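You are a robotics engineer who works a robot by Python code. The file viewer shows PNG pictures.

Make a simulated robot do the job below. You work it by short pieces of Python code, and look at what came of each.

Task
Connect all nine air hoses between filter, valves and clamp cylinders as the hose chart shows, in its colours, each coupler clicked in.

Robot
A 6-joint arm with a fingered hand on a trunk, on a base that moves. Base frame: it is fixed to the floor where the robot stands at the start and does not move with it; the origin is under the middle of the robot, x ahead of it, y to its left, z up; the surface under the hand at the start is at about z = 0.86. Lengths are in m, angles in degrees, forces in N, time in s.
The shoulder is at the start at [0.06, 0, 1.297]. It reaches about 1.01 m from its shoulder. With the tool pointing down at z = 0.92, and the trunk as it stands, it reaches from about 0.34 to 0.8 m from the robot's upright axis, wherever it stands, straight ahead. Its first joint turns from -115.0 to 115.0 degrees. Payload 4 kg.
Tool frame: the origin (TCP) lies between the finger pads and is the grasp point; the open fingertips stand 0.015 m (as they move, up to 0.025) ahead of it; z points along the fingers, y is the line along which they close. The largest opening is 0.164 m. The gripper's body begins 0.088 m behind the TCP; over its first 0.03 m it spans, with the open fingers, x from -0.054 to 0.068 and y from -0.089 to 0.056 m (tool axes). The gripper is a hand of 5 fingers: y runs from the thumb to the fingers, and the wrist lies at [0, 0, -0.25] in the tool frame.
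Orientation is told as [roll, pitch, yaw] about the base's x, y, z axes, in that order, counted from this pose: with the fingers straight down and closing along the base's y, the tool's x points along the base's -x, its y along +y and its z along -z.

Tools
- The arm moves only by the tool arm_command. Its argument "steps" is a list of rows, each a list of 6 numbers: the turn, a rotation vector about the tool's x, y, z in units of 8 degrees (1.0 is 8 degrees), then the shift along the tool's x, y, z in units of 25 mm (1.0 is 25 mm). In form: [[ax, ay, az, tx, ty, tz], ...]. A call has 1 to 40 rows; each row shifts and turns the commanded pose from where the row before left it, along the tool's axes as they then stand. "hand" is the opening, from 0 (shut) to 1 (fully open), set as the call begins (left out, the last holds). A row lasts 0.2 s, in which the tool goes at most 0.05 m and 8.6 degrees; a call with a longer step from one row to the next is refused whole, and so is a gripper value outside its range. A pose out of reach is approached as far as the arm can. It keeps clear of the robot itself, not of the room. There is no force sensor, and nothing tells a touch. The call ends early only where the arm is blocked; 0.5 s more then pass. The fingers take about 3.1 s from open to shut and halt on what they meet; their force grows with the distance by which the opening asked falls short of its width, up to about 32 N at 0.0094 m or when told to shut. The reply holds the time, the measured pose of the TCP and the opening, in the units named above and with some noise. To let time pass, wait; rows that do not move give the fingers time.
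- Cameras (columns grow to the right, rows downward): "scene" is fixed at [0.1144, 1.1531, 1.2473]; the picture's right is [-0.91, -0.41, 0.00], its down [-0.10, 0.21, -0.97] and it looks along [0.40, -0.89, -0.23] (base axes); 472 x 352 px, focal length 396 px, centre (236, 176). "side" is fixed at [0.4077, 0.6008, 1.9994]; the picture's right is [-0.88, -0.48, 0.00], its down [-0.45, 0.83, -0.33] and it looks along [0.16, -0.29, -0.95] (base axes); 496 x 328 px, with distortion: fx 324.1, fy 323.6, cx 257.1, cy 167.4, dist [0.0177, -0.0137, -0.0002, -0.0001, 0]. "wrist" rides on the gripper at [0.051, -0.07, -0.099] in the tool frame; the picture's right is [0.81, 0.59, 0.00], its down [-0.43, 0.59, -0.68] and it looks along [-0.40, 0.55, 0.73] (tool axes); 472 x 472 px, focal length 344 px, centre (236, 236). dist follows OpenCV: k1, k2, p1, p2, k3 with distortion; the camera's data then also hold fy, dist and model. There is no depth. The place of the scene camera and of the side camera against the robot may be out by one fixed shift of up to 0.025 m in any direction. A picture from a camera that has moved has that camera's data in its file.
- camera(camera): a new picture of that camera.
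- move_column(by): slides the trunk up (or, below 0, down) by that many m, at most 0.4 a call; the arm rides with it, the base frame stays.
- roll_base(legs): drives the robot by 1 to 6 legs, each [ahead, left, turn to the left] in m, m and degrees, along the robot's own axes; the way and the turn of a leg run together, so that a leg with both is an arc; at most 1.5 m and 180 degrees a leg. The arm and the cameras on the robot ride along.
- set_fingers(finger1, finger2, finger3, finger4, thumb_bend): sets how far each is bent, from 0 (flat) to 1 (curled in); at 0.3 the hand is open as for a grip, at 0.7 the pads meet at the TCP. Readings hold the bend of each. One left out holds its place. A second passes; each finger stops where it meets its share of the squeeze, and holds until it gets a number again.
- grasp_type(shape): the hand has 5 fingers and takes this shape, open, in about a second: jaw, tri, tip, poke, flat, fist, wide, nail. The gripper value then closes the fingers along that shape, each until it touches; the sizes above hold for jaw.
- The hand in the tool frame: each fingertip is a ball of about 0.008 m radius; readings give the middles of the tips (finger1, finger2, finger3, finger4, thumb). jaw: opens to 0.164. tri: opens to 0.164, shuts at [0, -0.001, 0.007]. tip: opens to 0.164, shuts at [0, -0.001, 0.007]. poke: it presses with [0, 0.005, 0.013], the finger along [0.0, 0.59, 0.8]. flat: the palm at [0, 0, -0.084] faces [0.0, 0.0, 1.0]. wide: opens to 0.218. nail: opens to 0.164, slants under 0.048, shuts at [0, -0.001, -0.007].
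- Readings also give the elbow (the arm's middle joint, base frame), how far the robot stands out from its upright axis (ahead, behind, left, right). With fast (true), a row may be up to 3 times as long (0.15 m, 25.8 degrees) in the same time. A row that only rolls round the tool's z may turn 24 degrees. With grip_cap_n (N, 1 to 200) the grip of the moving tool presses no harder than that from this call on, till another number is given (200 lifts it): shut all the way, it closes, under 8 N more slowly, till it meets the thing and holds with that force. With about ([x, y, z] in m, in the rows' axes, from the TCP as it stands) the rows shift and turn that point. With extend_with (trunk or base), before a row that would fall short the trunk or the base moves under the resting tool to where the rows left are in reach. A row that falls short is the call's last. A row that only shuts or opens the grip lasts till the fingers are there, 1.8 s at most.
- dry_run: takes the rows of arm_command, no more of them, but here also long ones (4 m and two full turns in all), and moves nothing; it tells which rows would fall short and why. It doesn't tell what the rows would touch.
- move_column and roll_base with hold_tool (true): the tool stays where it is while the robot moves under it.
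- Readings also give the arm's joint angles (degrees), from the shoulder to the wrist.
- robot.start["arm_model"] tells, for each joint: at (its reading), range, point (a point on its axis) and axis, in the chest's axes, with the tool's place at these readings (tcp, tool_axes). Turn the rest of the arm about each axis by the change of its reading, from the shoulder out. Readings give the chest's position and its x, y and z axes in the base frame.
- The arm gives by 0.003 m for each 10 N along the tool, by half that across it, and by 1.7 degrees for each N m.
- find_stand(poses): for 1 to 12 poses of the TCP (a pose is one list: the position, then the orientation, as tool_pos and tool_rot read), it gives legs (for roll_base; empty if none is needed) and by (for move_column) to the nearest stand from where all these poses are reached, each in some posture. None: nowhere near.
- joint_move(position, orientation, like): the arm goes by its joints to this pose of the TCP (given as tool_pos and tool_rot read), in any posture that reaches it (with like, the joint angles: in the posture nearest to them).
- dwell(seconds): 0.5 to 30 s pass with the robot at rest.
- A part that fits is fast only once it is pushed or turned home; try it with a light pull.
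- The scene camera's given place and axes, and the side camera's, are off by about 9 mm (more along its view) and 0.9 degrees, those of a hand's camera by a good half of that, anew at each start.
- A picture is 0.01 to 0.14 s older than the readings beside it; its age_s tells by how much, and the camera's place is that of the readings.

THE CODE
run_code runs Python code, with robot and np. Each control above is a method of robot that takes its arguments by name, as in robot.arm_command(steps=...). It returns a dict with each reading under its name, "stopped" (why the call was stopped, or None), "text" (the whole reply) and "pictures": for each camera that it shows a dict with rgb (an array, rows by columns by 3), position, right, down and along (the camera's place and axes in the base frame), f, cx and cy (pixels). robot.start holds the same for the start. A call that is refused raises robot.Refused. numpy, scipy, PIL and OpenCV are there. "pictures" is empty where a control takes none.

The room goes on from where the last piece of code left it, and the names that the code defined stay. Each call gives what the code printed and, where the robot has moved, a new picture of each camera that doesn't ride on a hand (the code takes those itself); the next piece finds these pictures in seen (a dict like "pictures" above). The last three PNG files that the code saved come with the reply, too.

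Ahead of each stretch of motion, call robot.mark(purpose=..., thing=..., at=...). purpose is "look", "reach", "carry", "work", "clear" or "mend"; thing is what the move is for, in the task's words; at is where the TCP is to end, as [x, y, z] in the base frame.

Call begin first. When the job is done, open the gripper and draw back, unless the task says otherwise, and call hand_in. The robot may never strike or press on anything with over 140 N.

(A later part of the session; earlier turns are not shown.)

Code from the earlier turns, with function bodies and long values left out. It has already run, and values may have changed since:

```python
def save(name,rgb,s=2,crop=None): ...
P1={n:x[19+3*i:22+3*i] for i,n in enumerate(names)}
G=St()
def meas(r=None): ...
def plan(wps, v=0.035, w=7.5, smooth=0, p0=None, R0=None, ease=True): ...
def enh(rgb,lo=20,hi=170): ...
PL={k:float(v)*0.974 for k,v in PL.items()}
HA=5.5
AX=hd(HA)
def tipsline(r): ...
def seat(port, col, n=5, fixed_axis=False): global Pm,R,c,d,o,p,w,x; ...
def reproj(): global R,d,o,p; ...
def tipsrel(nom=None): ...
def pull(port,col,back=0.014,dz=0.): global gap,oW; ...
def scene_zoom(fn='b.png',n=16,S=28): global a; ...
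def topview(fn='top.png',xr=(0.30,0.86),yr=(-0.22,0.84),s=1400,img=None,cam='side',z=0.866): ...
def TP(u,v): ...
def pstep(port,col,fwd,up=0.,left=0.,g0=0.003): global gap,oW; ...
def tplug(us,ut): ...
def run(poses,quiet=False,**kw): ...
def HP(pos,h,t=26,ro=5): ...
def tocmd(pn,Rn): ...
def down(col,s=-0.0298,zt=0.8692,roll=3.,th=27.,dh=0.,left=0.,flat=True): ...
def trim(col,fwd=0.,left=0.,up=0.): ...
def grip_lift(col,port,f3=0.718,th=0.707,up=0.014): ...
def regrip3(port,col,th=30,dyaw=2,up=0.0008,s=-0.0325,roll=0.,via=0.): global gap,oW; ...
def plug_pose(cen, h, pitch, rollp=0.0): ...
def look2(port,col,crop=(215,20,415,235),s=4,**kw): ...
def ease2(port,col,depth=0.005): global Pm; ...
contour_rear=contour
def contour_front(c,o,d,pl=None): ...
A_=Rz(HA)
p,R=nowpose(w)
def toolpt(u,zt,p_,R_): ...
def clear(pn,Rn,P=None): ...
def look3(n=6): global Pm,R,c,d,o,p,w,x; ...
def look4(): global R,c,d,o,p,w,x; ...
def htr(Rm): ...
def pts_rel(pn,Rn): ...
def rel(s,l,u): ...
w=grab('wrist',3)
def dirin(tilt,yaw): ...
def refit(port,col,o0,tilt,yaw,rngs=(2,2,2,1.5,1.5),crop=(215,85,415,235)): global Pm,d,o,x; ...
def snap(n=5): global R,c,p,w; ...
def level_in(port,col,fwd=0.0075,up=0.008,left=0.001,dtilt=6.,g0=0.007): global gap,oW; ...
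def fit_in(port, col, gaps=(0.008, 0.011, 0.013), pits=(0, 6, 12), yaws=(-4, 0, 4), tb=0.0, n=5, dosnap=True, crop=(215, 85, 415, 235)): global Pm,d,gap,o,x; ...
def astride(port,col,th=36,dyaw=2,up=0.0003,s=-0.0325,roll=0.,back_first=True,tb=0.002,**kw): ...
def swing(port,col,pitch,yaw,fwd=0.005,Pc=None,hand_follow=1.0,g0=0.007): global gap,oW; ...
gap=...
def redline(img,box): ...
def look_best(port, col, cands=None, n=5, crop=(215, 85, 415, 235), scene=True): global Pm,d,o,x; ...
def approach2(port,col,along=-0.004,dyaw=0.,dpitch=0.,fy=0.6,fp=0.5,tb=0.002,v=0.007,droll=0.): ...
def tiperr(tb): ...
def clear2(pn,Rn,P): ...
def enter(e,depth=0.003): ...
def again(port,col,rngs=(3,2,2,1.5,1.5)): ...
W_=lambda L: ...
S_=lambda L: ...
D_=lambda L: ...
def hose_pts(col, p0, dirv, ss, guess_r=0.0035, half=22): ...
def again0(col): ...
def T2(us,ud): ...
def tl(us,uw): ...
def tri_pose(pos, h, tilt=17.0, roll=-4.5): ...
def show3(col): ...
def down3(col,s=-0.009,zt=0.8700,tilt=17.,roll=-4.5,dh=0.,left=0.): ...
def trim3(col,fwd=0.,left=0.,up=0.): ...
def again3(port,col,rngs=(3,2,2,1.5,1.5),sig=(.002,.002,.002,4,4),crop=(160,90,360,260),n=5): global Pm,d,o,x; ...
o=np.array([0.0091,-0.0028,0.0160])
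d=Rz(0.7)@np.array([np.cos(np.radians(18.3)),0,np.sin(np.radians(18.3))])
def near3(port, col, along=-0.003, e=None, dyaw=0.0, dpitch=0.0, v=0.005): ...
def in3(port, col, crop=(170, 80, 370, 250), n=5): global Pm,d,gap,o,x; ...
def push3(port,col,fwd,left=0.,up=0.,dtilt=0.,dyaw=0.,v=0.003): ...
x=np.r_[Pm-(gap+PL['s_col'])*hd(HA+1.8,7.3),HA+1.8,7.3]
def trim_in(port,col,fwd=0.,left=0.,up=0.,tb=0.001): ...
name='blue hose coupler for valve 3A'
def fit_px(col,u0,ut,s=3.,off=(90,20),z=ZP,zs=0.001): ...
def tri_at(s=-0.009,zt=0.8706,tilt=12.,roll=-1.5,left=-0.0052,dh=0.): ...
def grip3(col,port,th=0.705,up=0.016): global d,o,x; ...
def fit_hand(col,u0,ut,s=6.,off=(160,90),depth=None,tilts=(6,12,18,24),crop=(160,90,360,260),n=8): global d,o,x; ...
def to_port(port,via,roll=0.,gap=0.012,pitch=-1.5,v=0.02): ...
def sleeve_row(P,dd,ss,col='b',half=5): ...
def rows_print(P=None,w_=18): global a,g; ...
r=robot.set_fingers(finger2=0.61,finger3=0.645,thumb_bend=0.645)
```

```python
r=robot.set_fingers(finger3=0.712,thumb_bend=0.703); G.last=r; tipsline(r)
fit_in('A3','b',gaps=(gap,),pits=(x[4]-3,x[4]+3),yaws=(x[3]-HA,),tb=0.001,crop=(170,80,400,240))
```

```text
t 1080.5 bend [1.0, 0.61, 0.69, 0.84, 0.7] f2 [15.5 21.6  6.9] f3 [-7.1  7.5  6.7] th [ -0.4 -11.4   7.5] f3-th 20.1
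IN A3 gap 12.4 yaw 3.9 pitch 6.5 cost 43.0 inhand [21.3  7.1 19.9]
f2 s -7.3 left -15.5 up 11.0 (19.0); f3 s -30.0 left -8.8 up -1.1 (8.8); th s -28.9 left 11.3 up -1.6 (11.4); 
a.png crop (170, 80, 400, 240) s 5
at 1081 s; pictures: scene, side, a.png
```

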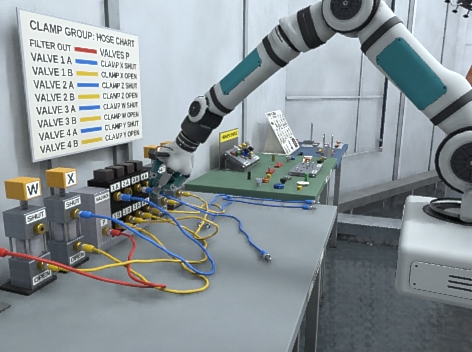

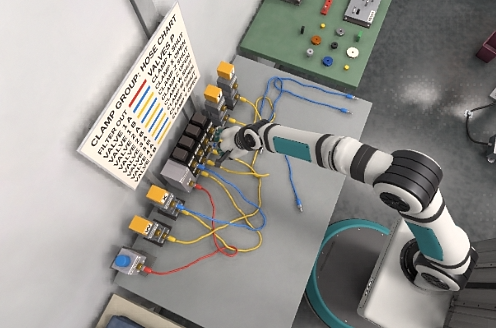

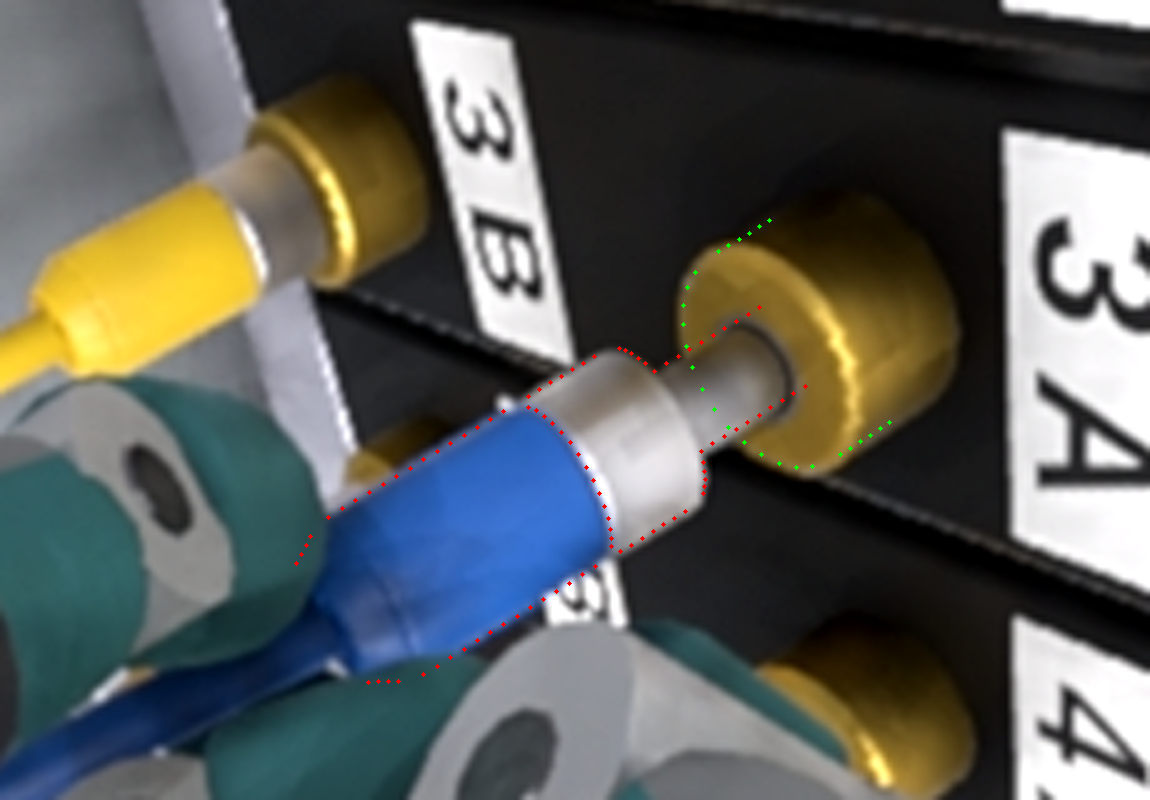

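```python
swing('A3','b',7.0,3.3,fwd=0.006,hand_follow=0.8)
```

```text
t 1082.2 stopped None pos [0.7466, 0.287, 0.9929] err mm [ 1.8 -0.5 -2.1] deg [-0.1  0.1  0. ] q [5.0, 36.4, 0.0, 86.3, 10.9, 29.1, 52.9]
t 1082.2 bend [1.0, 0.61, 0.7, 0.84, 0.72] f2 [15.5 21.6  6.9] f3 [-6.5  7.   6.2] th [ -0.4 -11.4   7.5] f3-th 19.4
SEAT A3 collar gap 8.7 mm yaw -1.2 pitch -0.5 sock in tool [33.6 13.6 29.4] plug in tool [20.2  7.3 19.2] n 51
f2 s -5.7 left -15.2 up 10.6 (18.5); f3 s -28.4 left -8.8 up -1.3 (8.9); th s -28.2 left 10.6 up -2.4 (10.9); 
lag -1.7
at 1082 s; pictures: scene, side, a.png, b.png
```

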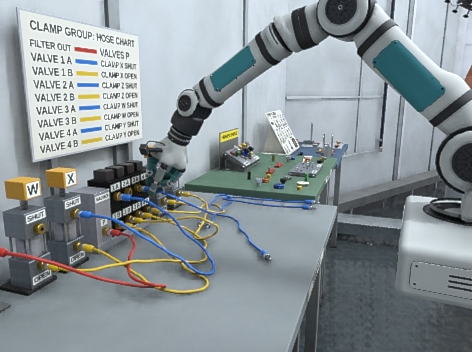

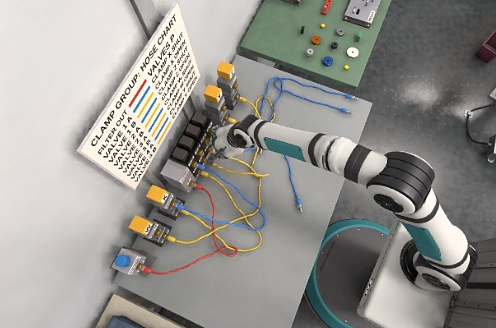

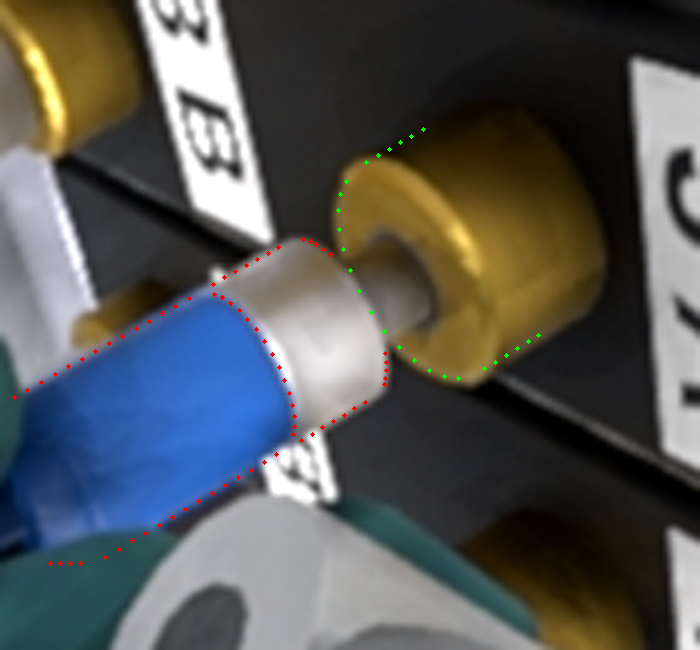

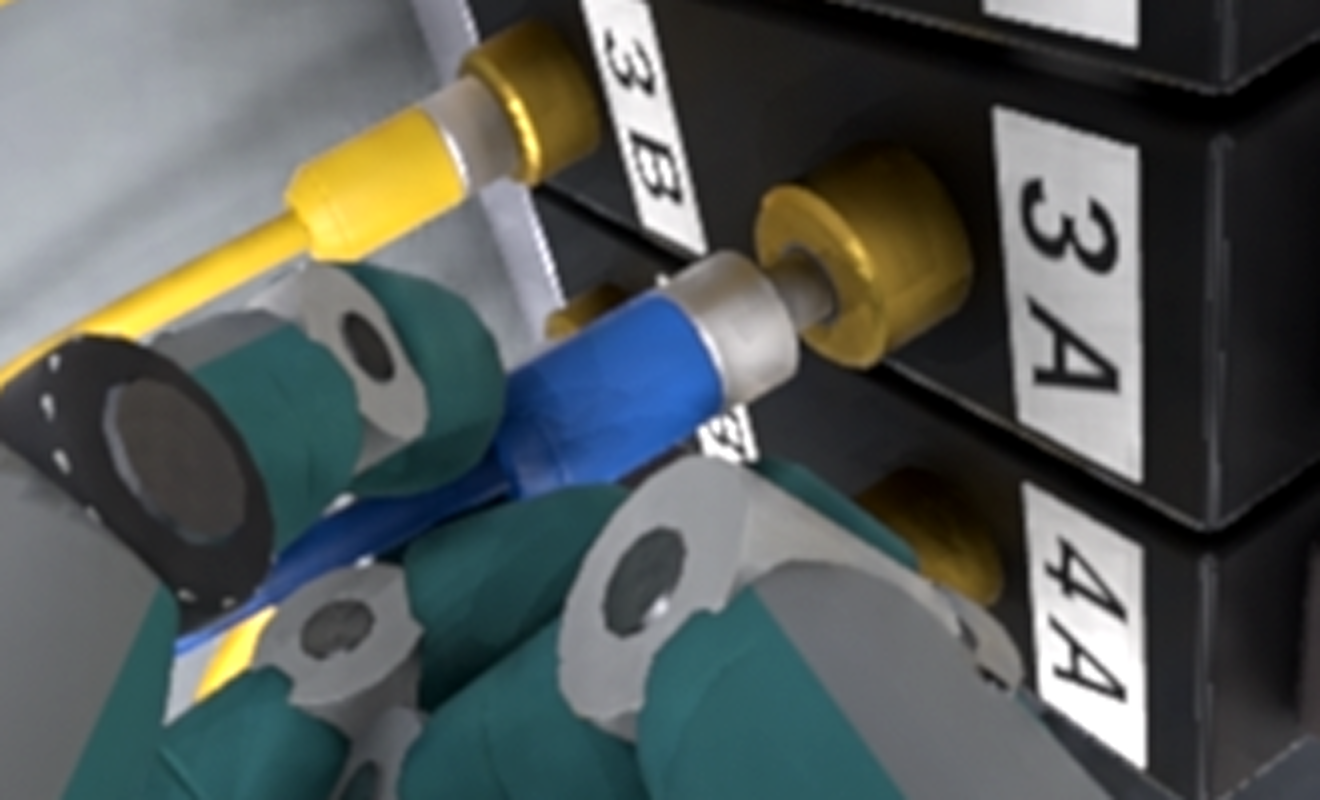

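```python
pstep('A3','b',0.0125,up=0.0005,left=-0.0006,g0=0.001)
```

```text
t 1083.8 stopped None pos [0.7547, 0.2887, 0.9915] err mm [-2.6  0.6 -4. ] deg [-0.   0.6 -0.1] q [4.8, 38.0, 0.0, 83.5, 10.1, 30.6, 54.1]
t 1083.8 bend [1.0, 0.61, 0.65, 0.84, 0.75] f2 [15.5 21.6  6.9] f3 [-6.5 14.2  9.5] th [ 0.1 -5.4  5.1] f3-th 21.1
SEAT A3 collar gap 1.9 mm yaw 6.4 pitch 1.1 sock in tool [26.8 12.7 26.1] plug in tool [16.  11.6 22.7] n 40
f2 s -6.0 left -9.1 up 15.2 (17.7); f3 s -25.2 left -6.8 up 2.1 (7.1); th s -24.9 left 14.0 up 6.1 (15.2); 
lag 2.6
at 1084 s; pictures: scene, side, a.png, b.png
```

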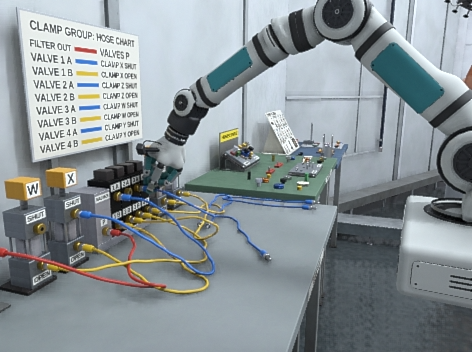

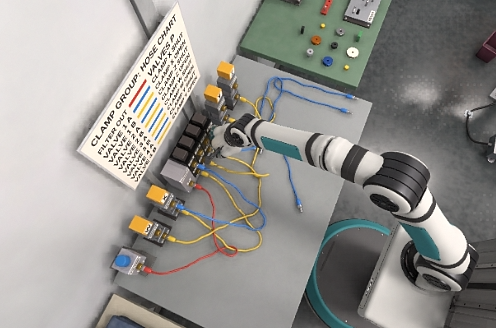

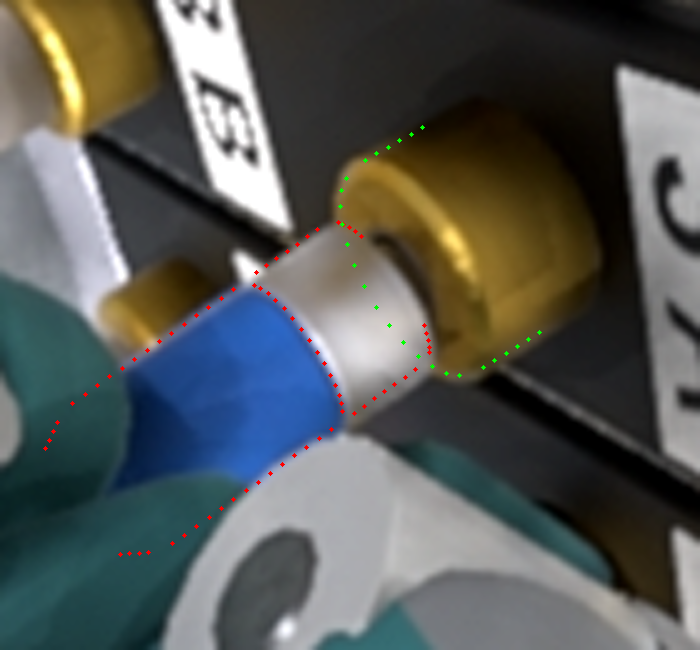

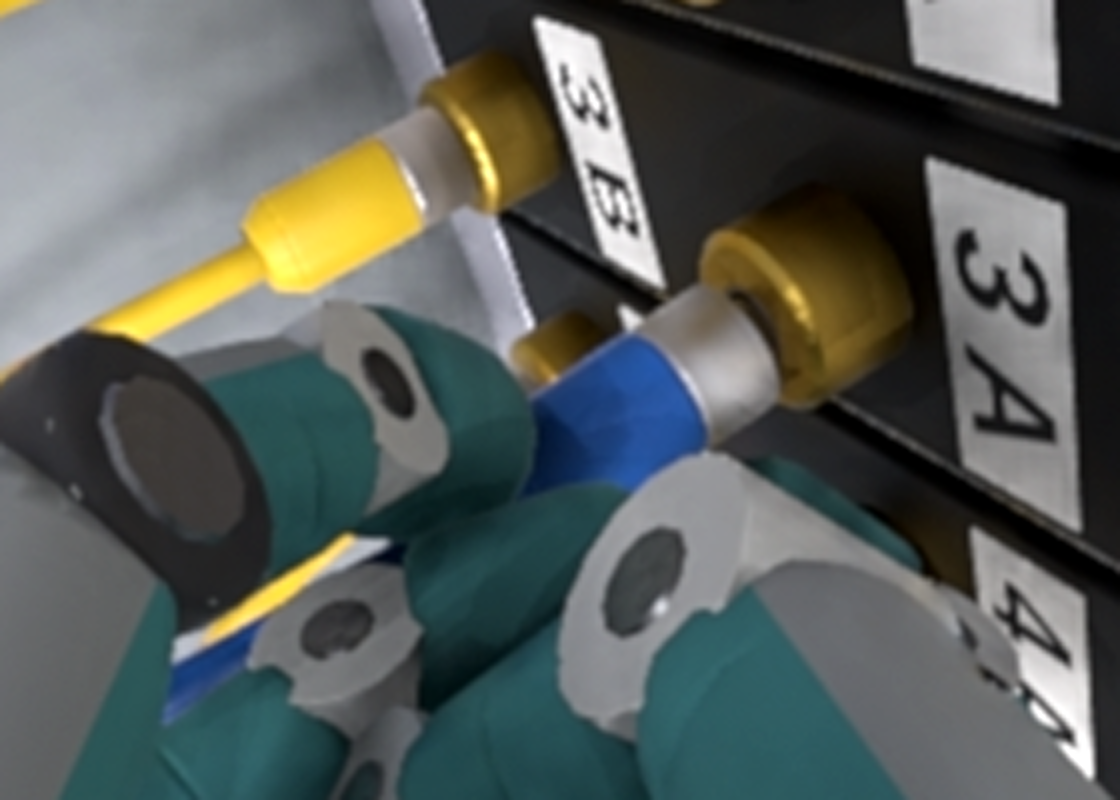

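```python
pstep('A3','b',0.001,up=0.0,left=0.0045,g0=0.001)
```

```text
t 1084.6 stopped None pos [0.7539, 0.2924, 0.9924] err mm [-4.  -0.3 -3.1] deg [-0.1  0.7 -0.2] q [4.4, 38.1, 0.0, 83.4, 9.5, 30.6, 55.1]
t 1084.6 bend [1.0, 0.61, 0.64, 0.84, 0.79] f2 [15.5 21.6  6.9] f3 [-7.3 16.  10.8] th [-0.2 -3.4  5.1] f3-th 21.4
SEAT A3 collar gap 2.7 mm yaw 2.1 pitch -1.4 sock in tool [25.4 15.7 25.4] plug in tool [16.4 12.5 18.3] n 34
f2 s -4.3 left -8.8 up 10.9 (14.0); f3 s -22.6 left -10.0 up -4.2 (10.8); th s -24.2 left 10.7 up 1.1 (10.8); 
lag 4.0
at 1085 s; pictures: scene, side, a.png, b.png
```

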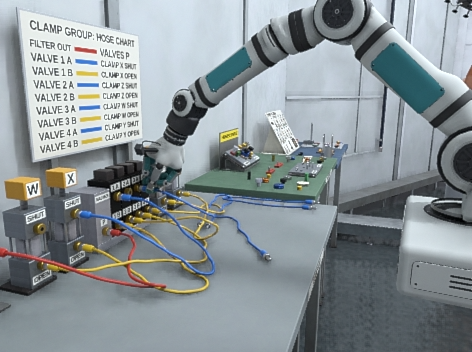

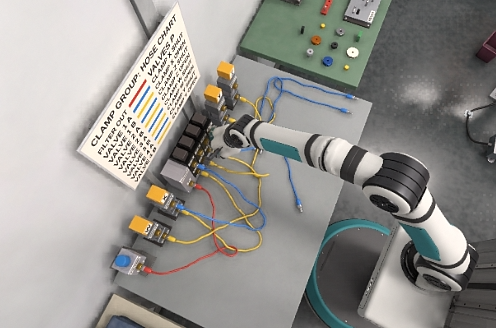

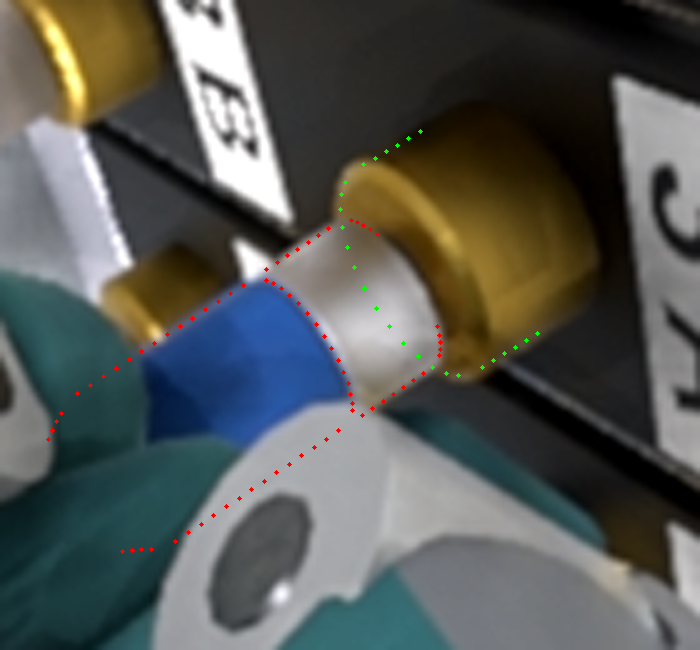

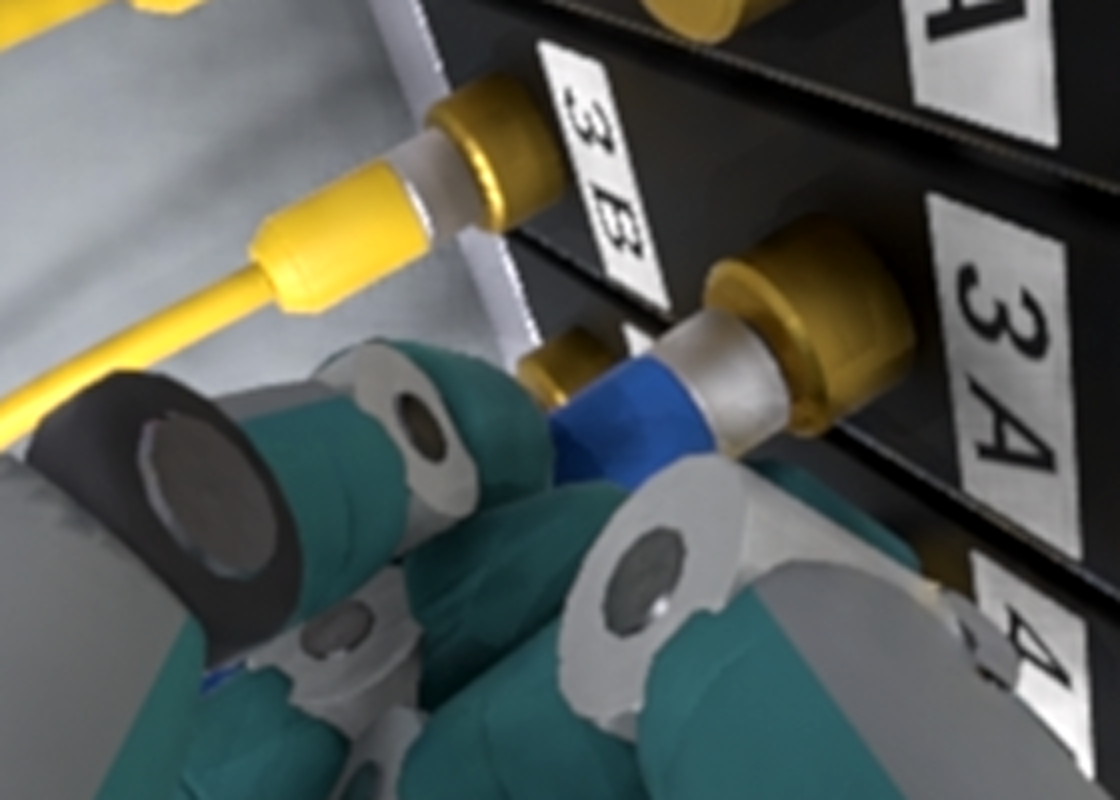

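```python
lf=np.cross([0,0,1.],AX)
r=run(plan([(G.p-AX*0.0115-lf*0.003,G.R)],v=0.005,smooth=0.3)); tipsline(r)
oW=(P1['A3']-AX*(PL['s_col']+0.003),AX); reproj(); gap,im=seat('A3','b'); print('lag %.1f'%((G.p-meas()[0])@AX*1e3)); save('b.png',enh(w['rgb'],5,200),4,(110,90,390,290))
```

```text
t 1085.7 stopped None pos [0.7499, 0.2884, 0.9936] err mm [ 3.2 -0.2 -1.9] deg [-0.   0.  -0.2] q [4.9, 36.6, 0.0, 85.9, 10.9, 29.0, 53.1]
t 1085.7 bend [1.0, 0.61, 0.68, 0.84, 0.7] f2 [16.2 21.3  7.3] f3 [ 0.3 11.2  7.9] th [ -0.3 -10.9   6.6] f3-th 22.1
SEAT A3 collar gap 2.6 mm yaw -0.9 pitch -0.3 sock in tool [32.5 12.4 29.8] plug in tool [23.8  8.  23.3] n 57
f2 s -10.2 left -15.3 up 12.4 (19.7); f3 s -25.9 left -10.9 up 3.0 (11.3); th s -33.5 left 9.7 up 0.4 (9.8); 
lag -3.1
at 1086 s; pictures: scene, side, a.png, b.png
```

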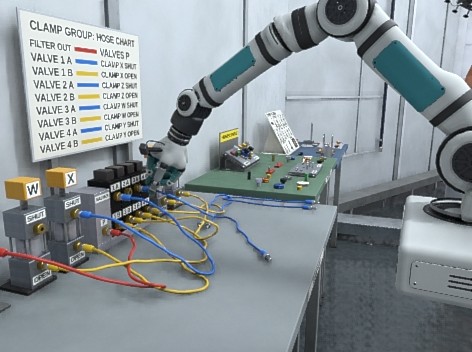

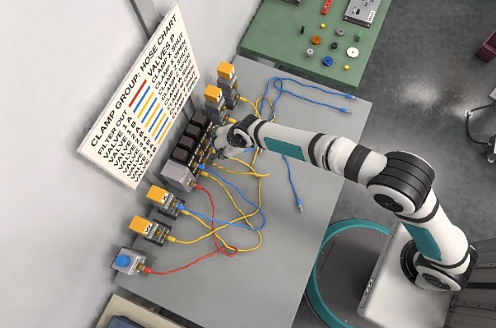

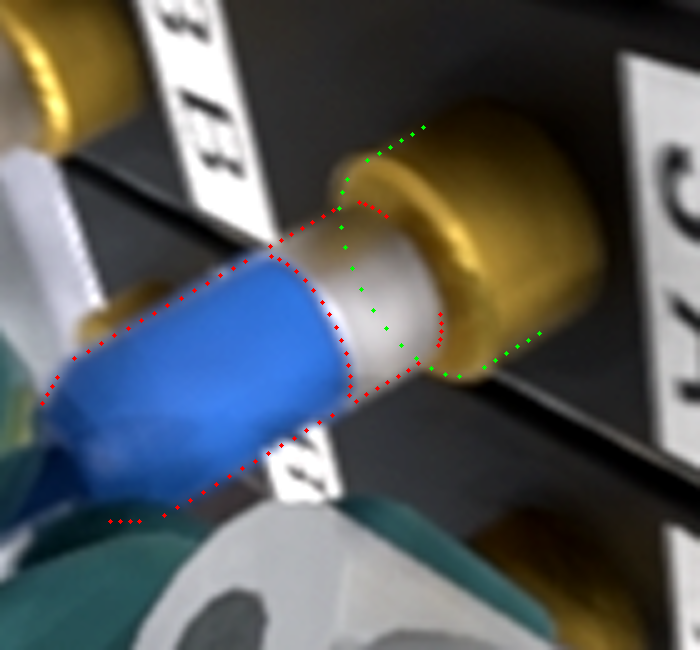

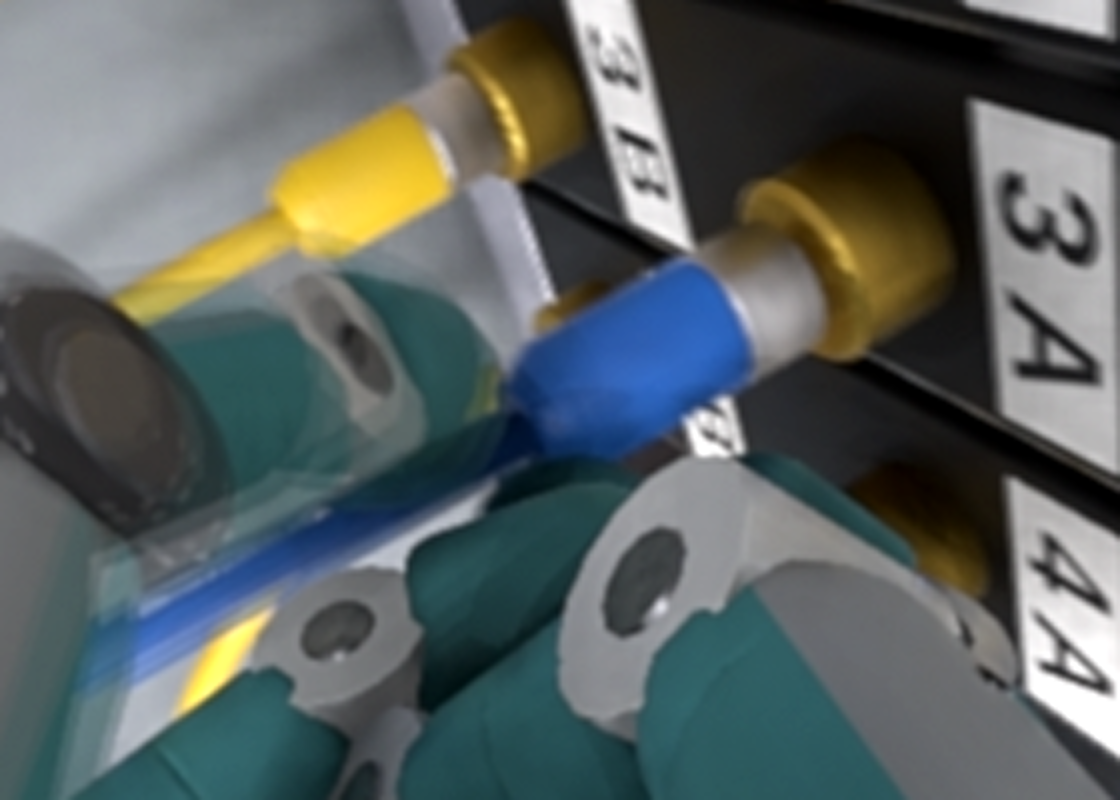

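```python
r=robot.set_fingers(finger3=0.66,thumb_bend=0.664); G.last=r; tipsline(r)
oW=(P1['A3']-AX*(PL['s_col']+0.002),AX); reproj(); gap,im=seat('A3','b',n=8); print('lag %.1f'%((G.p-meas()[0])@AX*1e3)); save('b.png',enh(w['rgb'],5,160),6,(190,100,390,250))
```

```text
t 1087.4 bend [1.0, 0.61, 0.66, 0.84, 0.66] f2 [16.2 21.3  7.3] f3 [-9.3 14.   7.1] th [  0.4 -15.7   6.1] f3-th 31.3
SEAT A3 collar gap 2.9 mm yaw -1.1 pitch -0.3 sock in tool [30.4 13.6 29.3] plug in tool [21.7  9.1 22.2] n 59
f2 s -8.3 left -13.6 up 12.2 (18.3); f3 s -31.4 left -15.1 up -0.7 (15.2); th s -32.7 left 16.1 up 0.2 (16.1); 
lag -3.0
at 1087 s; pictures: scene, side, a.png, b.png
```

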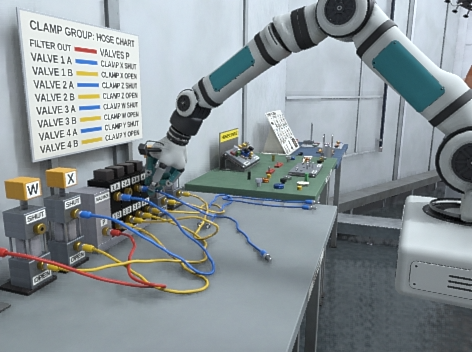

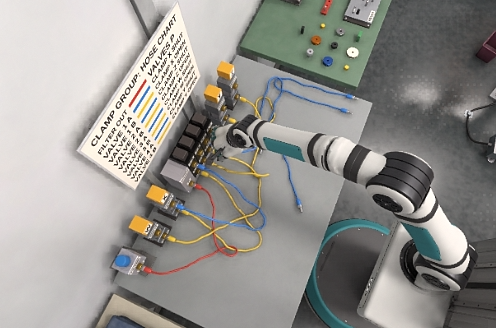

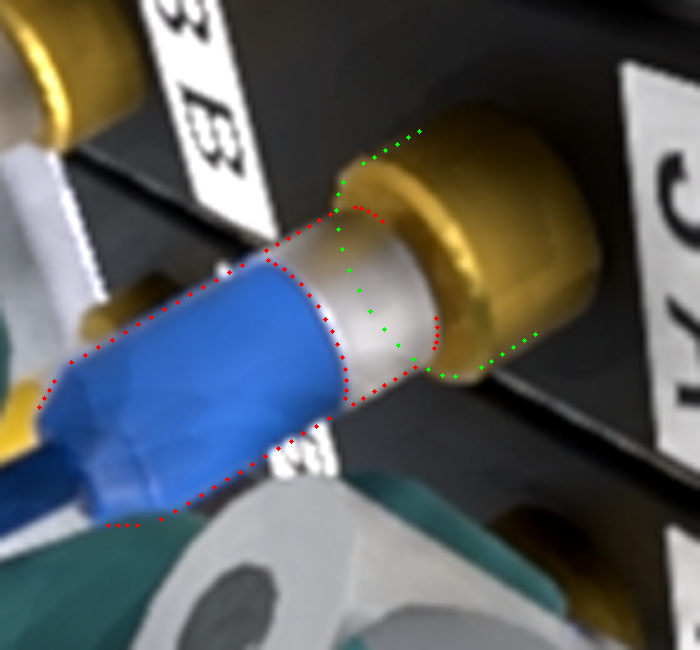

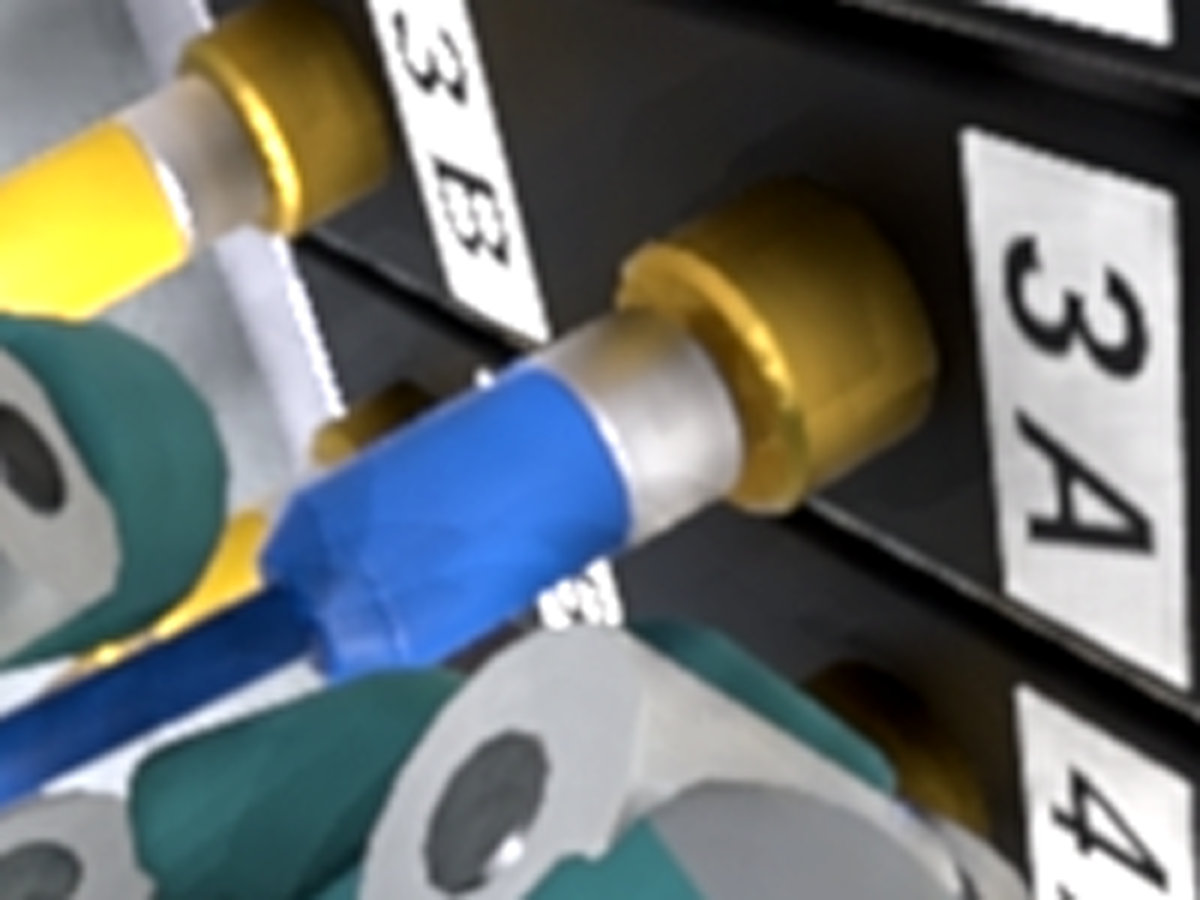

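```python
oW=(p+R@o,R@d)
r=robot.set_fingers(finger3=0.712,thumb_bend=0.70); G.last=r; tipsline(r)
reproj(); gap,im=seat('A3','b'); print('lag',(A_.T@(G.p-meas()[0])*1e3).round(1))
```

```text
t 1088.4 bend [1.0, 0.61, 0.69, 0.84, 0.7] f2 [16.2 21.3  7.3] f3 [-6.   7.7  7.1] th [ -0.4 -11.4   8. ] f3-th 19.9
SEAT A3 collar gap 3.2 mm yaw -1.4 pitch -0.5 sock in tool [30.7 13.5 29. ] plug in tool [22.1  8.5 21.4] n 56
f2 s -8.0 left -14.2 up 11.4 (18.2); f3 s -30.2 left -8.9 up -1.0 (8.9); th s -30.9 left 11.0 up -2.1 (11.2); 
lag [-3.   1.4  1.8]
at 1088 s; pictures: scene, side, a.png
```

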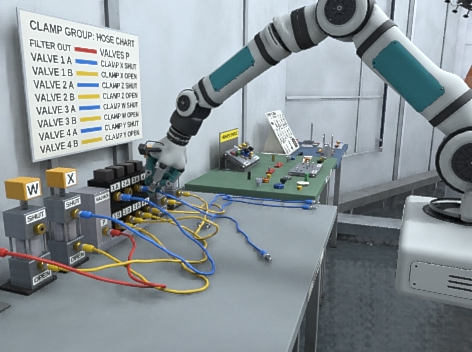

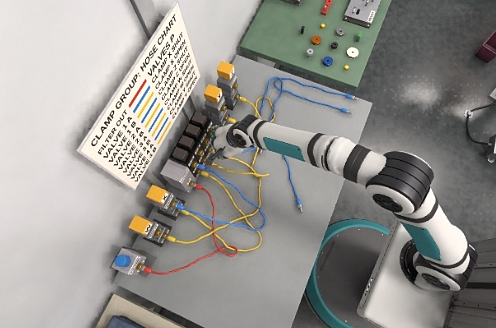

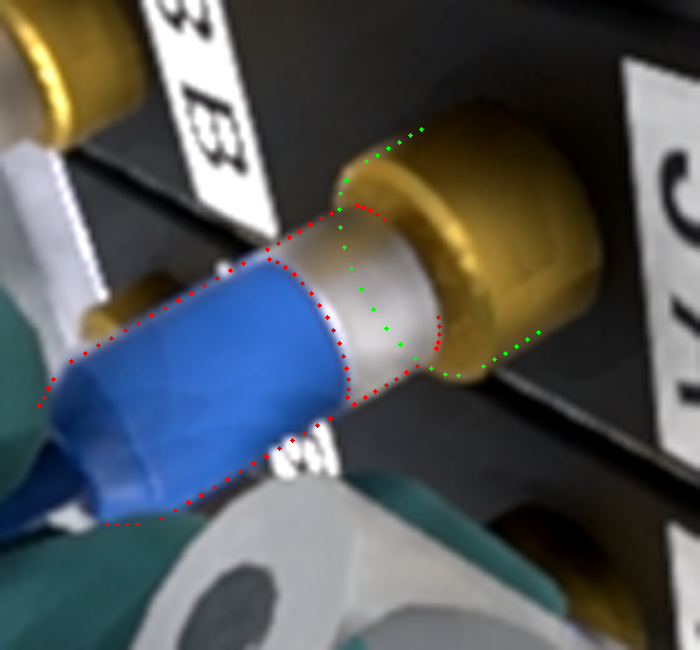

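```python
pstep('A3','b',0.0095,up=0.0014,left=-0.0005,g0=0.001)
```

```text
t 1089.7 stopped None pos [0.7568, 0.2894, 0.9953] err mm [ 0.6  0.4 -1.6] deg [-0.   0.4  0. ] q [4.8, 37.9, 0.0, 83.5, 10.3, 30.6, 53.7]
t 1089.7 bend [1.0, 0.61, 0.68, 0.84, 0.7] f2 [16.2 21.3  7.3] f3 [-9.   6.5  7.9] th [-0.2 -6.1  4.1] f3-th 15.8
SEAT A3 collar gap 1.9 mm yaw 1.5 pitch 0.5 sock in tool [24.8 11.1 25.7] plug in tool [16.1  7.8 19.8] n 45
f2 s -2.4 left -12.8 up 13.0 (18.3); f3 s -27.1 left -6.1 up -1.0 (6.2); th s -24.7 left 8.6 up 4.4 (9.6); 
lag -0.6
at 1090 s; pictures: scene, side, a.png, b.png
```

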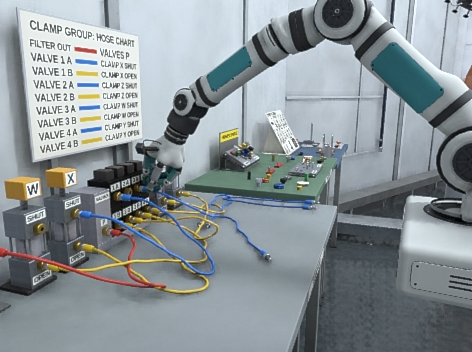

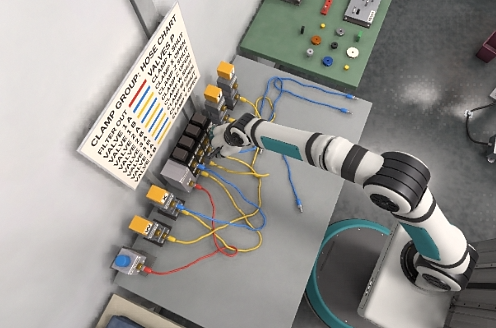

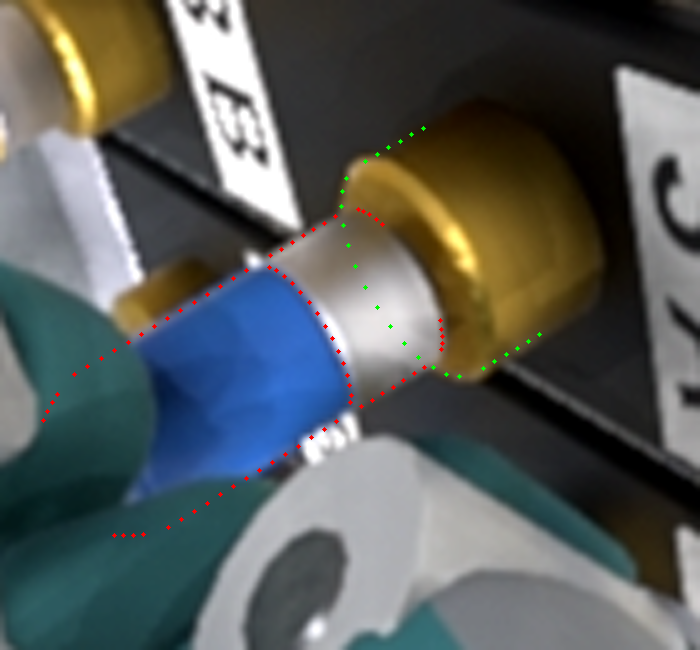

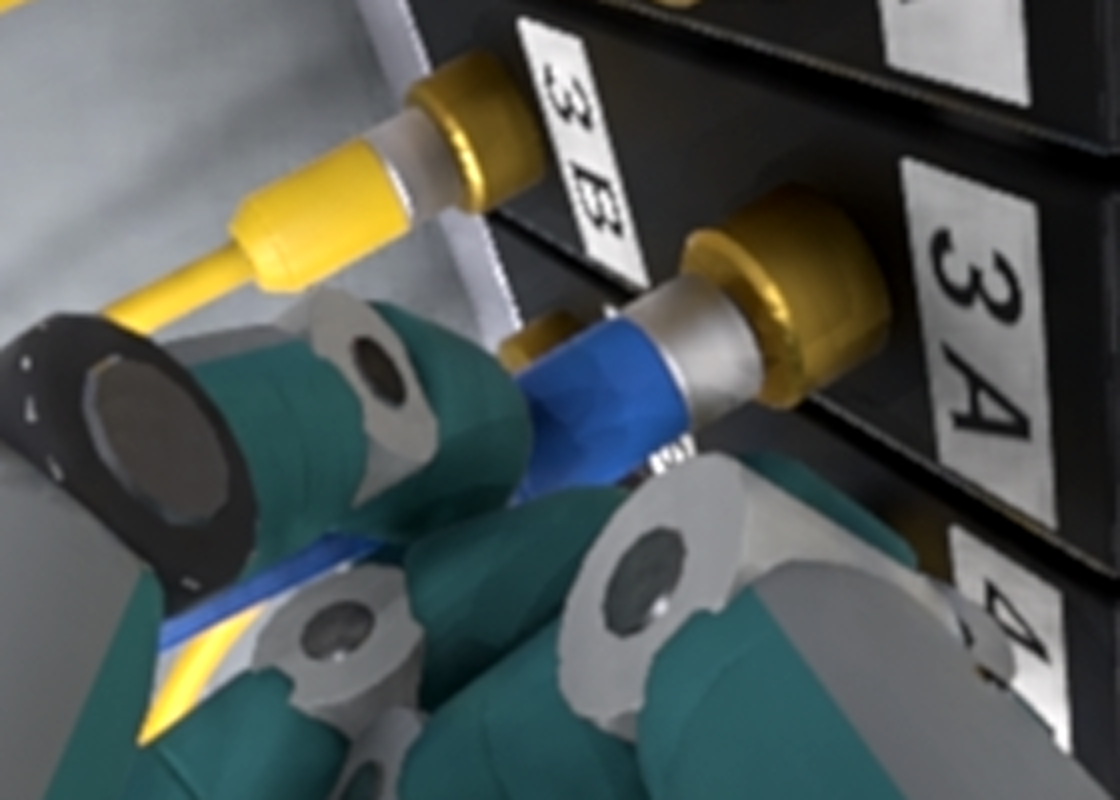

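```python
pstep('A3','b',0.003,up=-0.0018,left=-0.0007,g0=0.001)
```

```text
t 1090.4 stopped None pos [0.7565, 0.2888, 0.9943] err mm [-2.8  0.2 -0.8] deg [0.  0.5 0.1] q [4.8, 38.2, 0.0, 83.1, 10.3, 30.8, 53.7]
t 1090.4 bend [1.0, 0.61, 0.68, 0.84, 0.71] f2 [16.2 21.3  7.3] f3 [-8.2  8.9  8.5] th [-0.3 -5.5  2.8] f3-th 17.4
SEAT A3 collar gap 1.1 mm yaw 0.8 pitch 0.9 sock in tool [25.3 12.2 25.3] plug in tool [17.2  9.  20.1] n 48
f2 s -3.5 left -12.0 up 12.6 (17.4); f3 s -26.8 left -7.7 up -1.1 (7.8); th s -26.7 left 8.4 up 5.4 (10.0); 
lag 2.8
at 1091 s; pictures: scene, side, a.png, b.png
```

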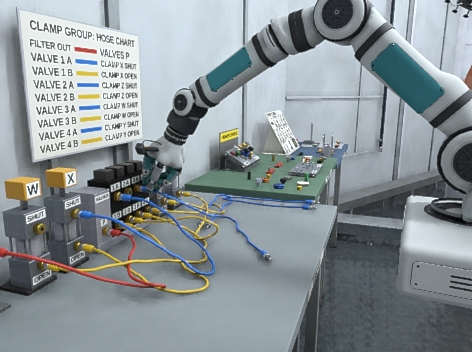

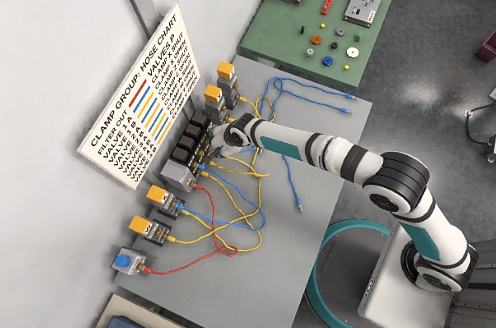

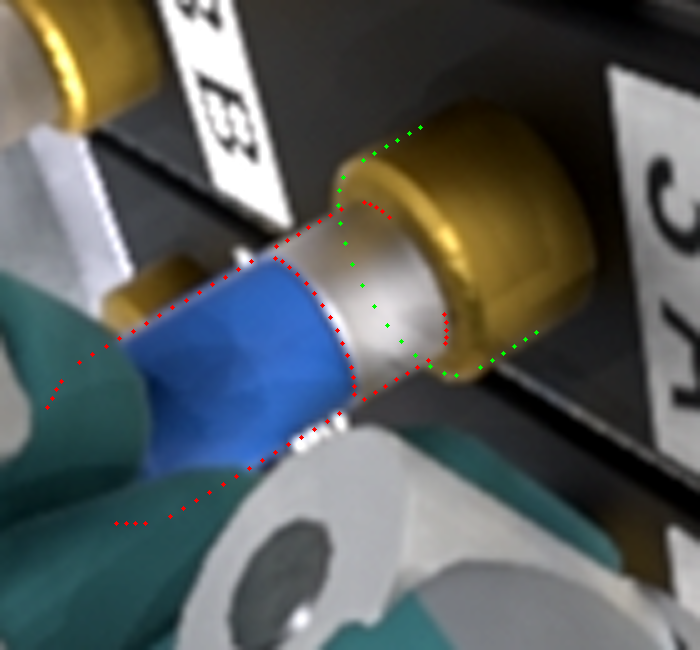

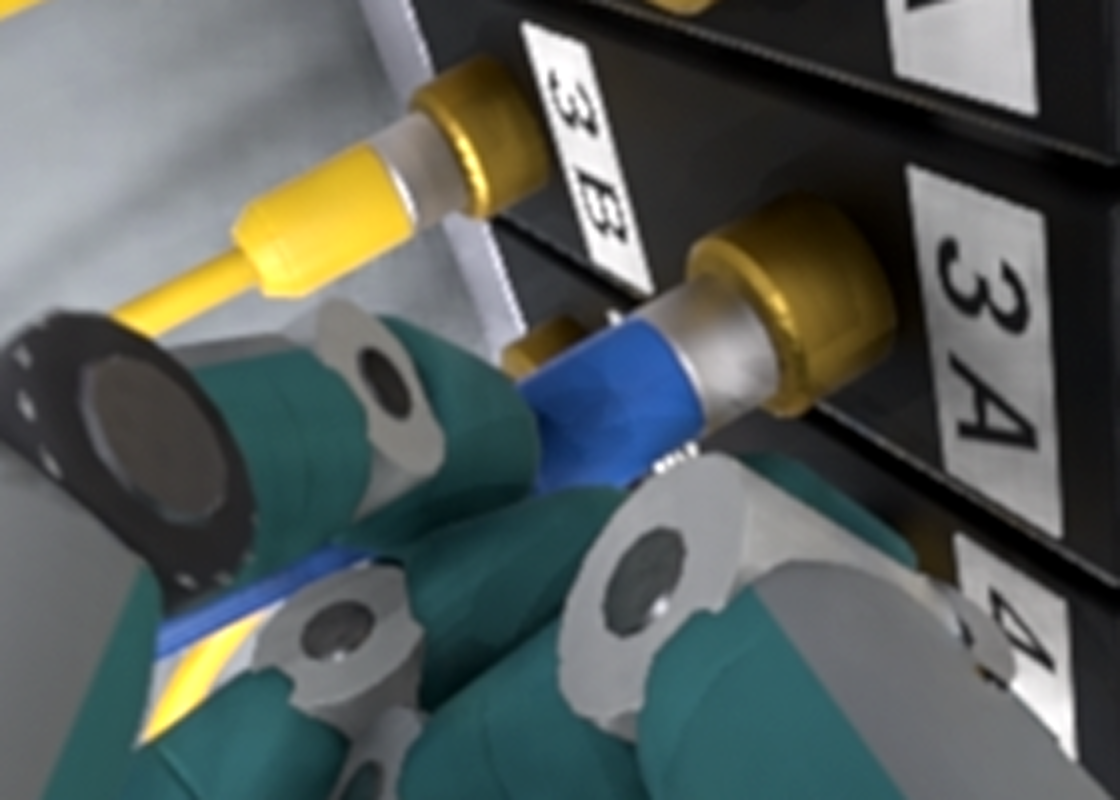

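```python
im=pull('A3','b',back=0.0145,dz=-0.0005); print('lag %.1f'%((G.p-meas()[0])@AX*1e3)); save('b.png',enh(w['rgb'],5,160),6,(190,100,390,250))
```

```text
t 1092.2 stopped None pos [0.7499, 0.2869, 0.9944] err mm [ 5.1 -0.3 -0.2] deg [-0.  -0.4 -0.1] q [5.0, 36.3, 0.0, 86.3, 11.3, 28.5, 52.6]
t 1092.2 bend [1.0, 0.61, 0.68, 0.84, 0.7] f2 [16.2 21.3  7.3] f3 [-6.3  9.3  8.2] th [-0.2 -4.8  2.5] f3-th 16.4
SEAT A3 collar gap 1.6 mm yaw 0.6 pitch -0.9 sock in tool [30.1 12.3 29.5] plug in tool [22.3  8.7 23. ] n 56
f2 s -9.7 left -13.8 up 12.5 (18.6); f3 s -30.9 left -9.3 up -1.0 (9.3); th s -32.5 left 6.0 up 4.6 (7.6); 
lag -5.0
at 1092 s; pictures: scene, side, a.png, b.png
```

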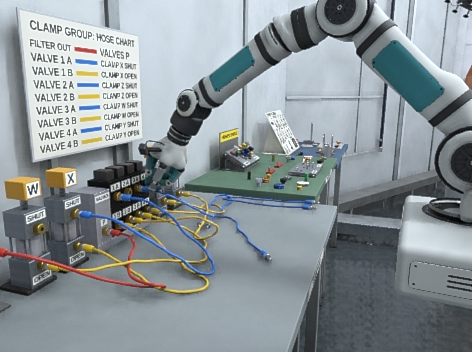

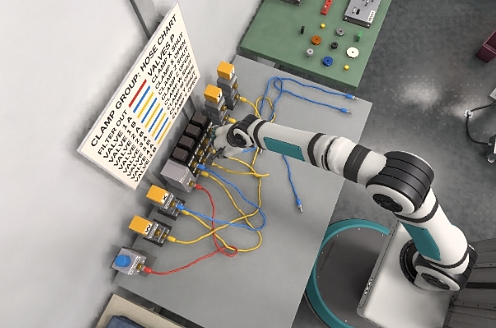

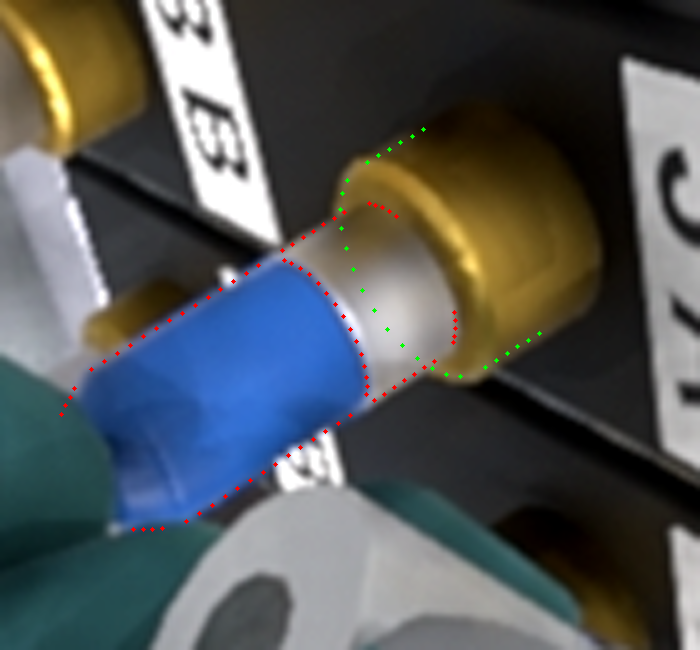

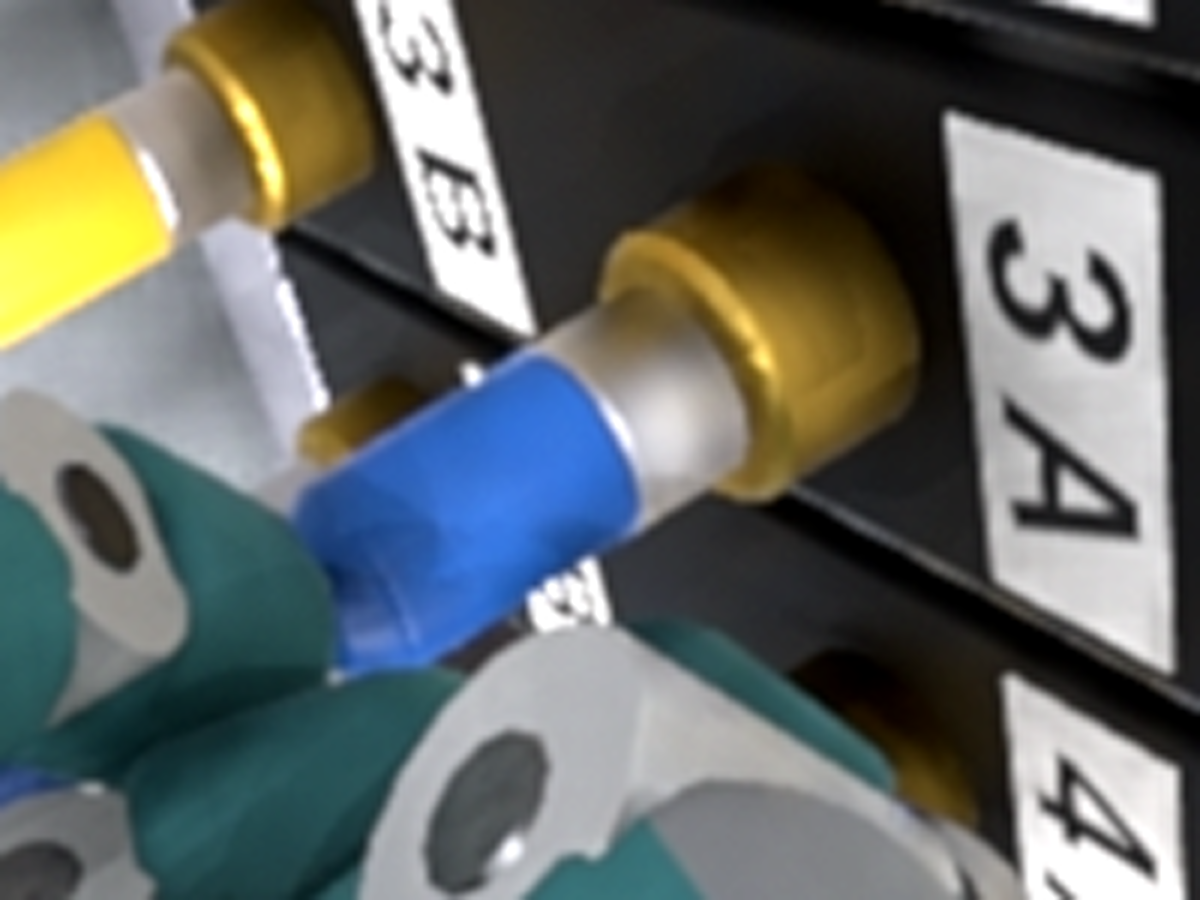

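```python
robot.mark(purpose='clear',thing=name,at=[float(v) for v in G.p+[-0.03,0,0.045]])
r=robot.set_fingers(finger3=0.64,thumb_bend=0.63); G.last=r; tipsline(r)
oW=(P1['A3']-AX*(PL['s_col']+0.001),AX); reproj(); gap,im=seat('A3','b',n=8)
topview(xr=(0.30,0.86),yr=(-0.22,0.60),s=1800)
```

```text
t 1093.6 bend [1.0, 0.61, 0.64, 0.84, 0.64] f2 [16.2 21.3  7.3] f3 [-12.2  16.2   7. ] th [  0.9 -18.4   4. ] f3-th 37.1
SEAT A3 collar gap 1.5 mm yaw 0.2 pitch -0.7 sock in tool [33.1 13.3 29.9] plug in tool [25.4  9.6 23.5] n 65
f2 s -12.4 left -14.0 up 11.4 (18.1); f3 s -37.3 left -18.1 up -2.6 (18.3); th s -37.5 left 18.8 up 0.9 (18.8);
at 1094 s; pictures: scene, side, a.png, top.png
```

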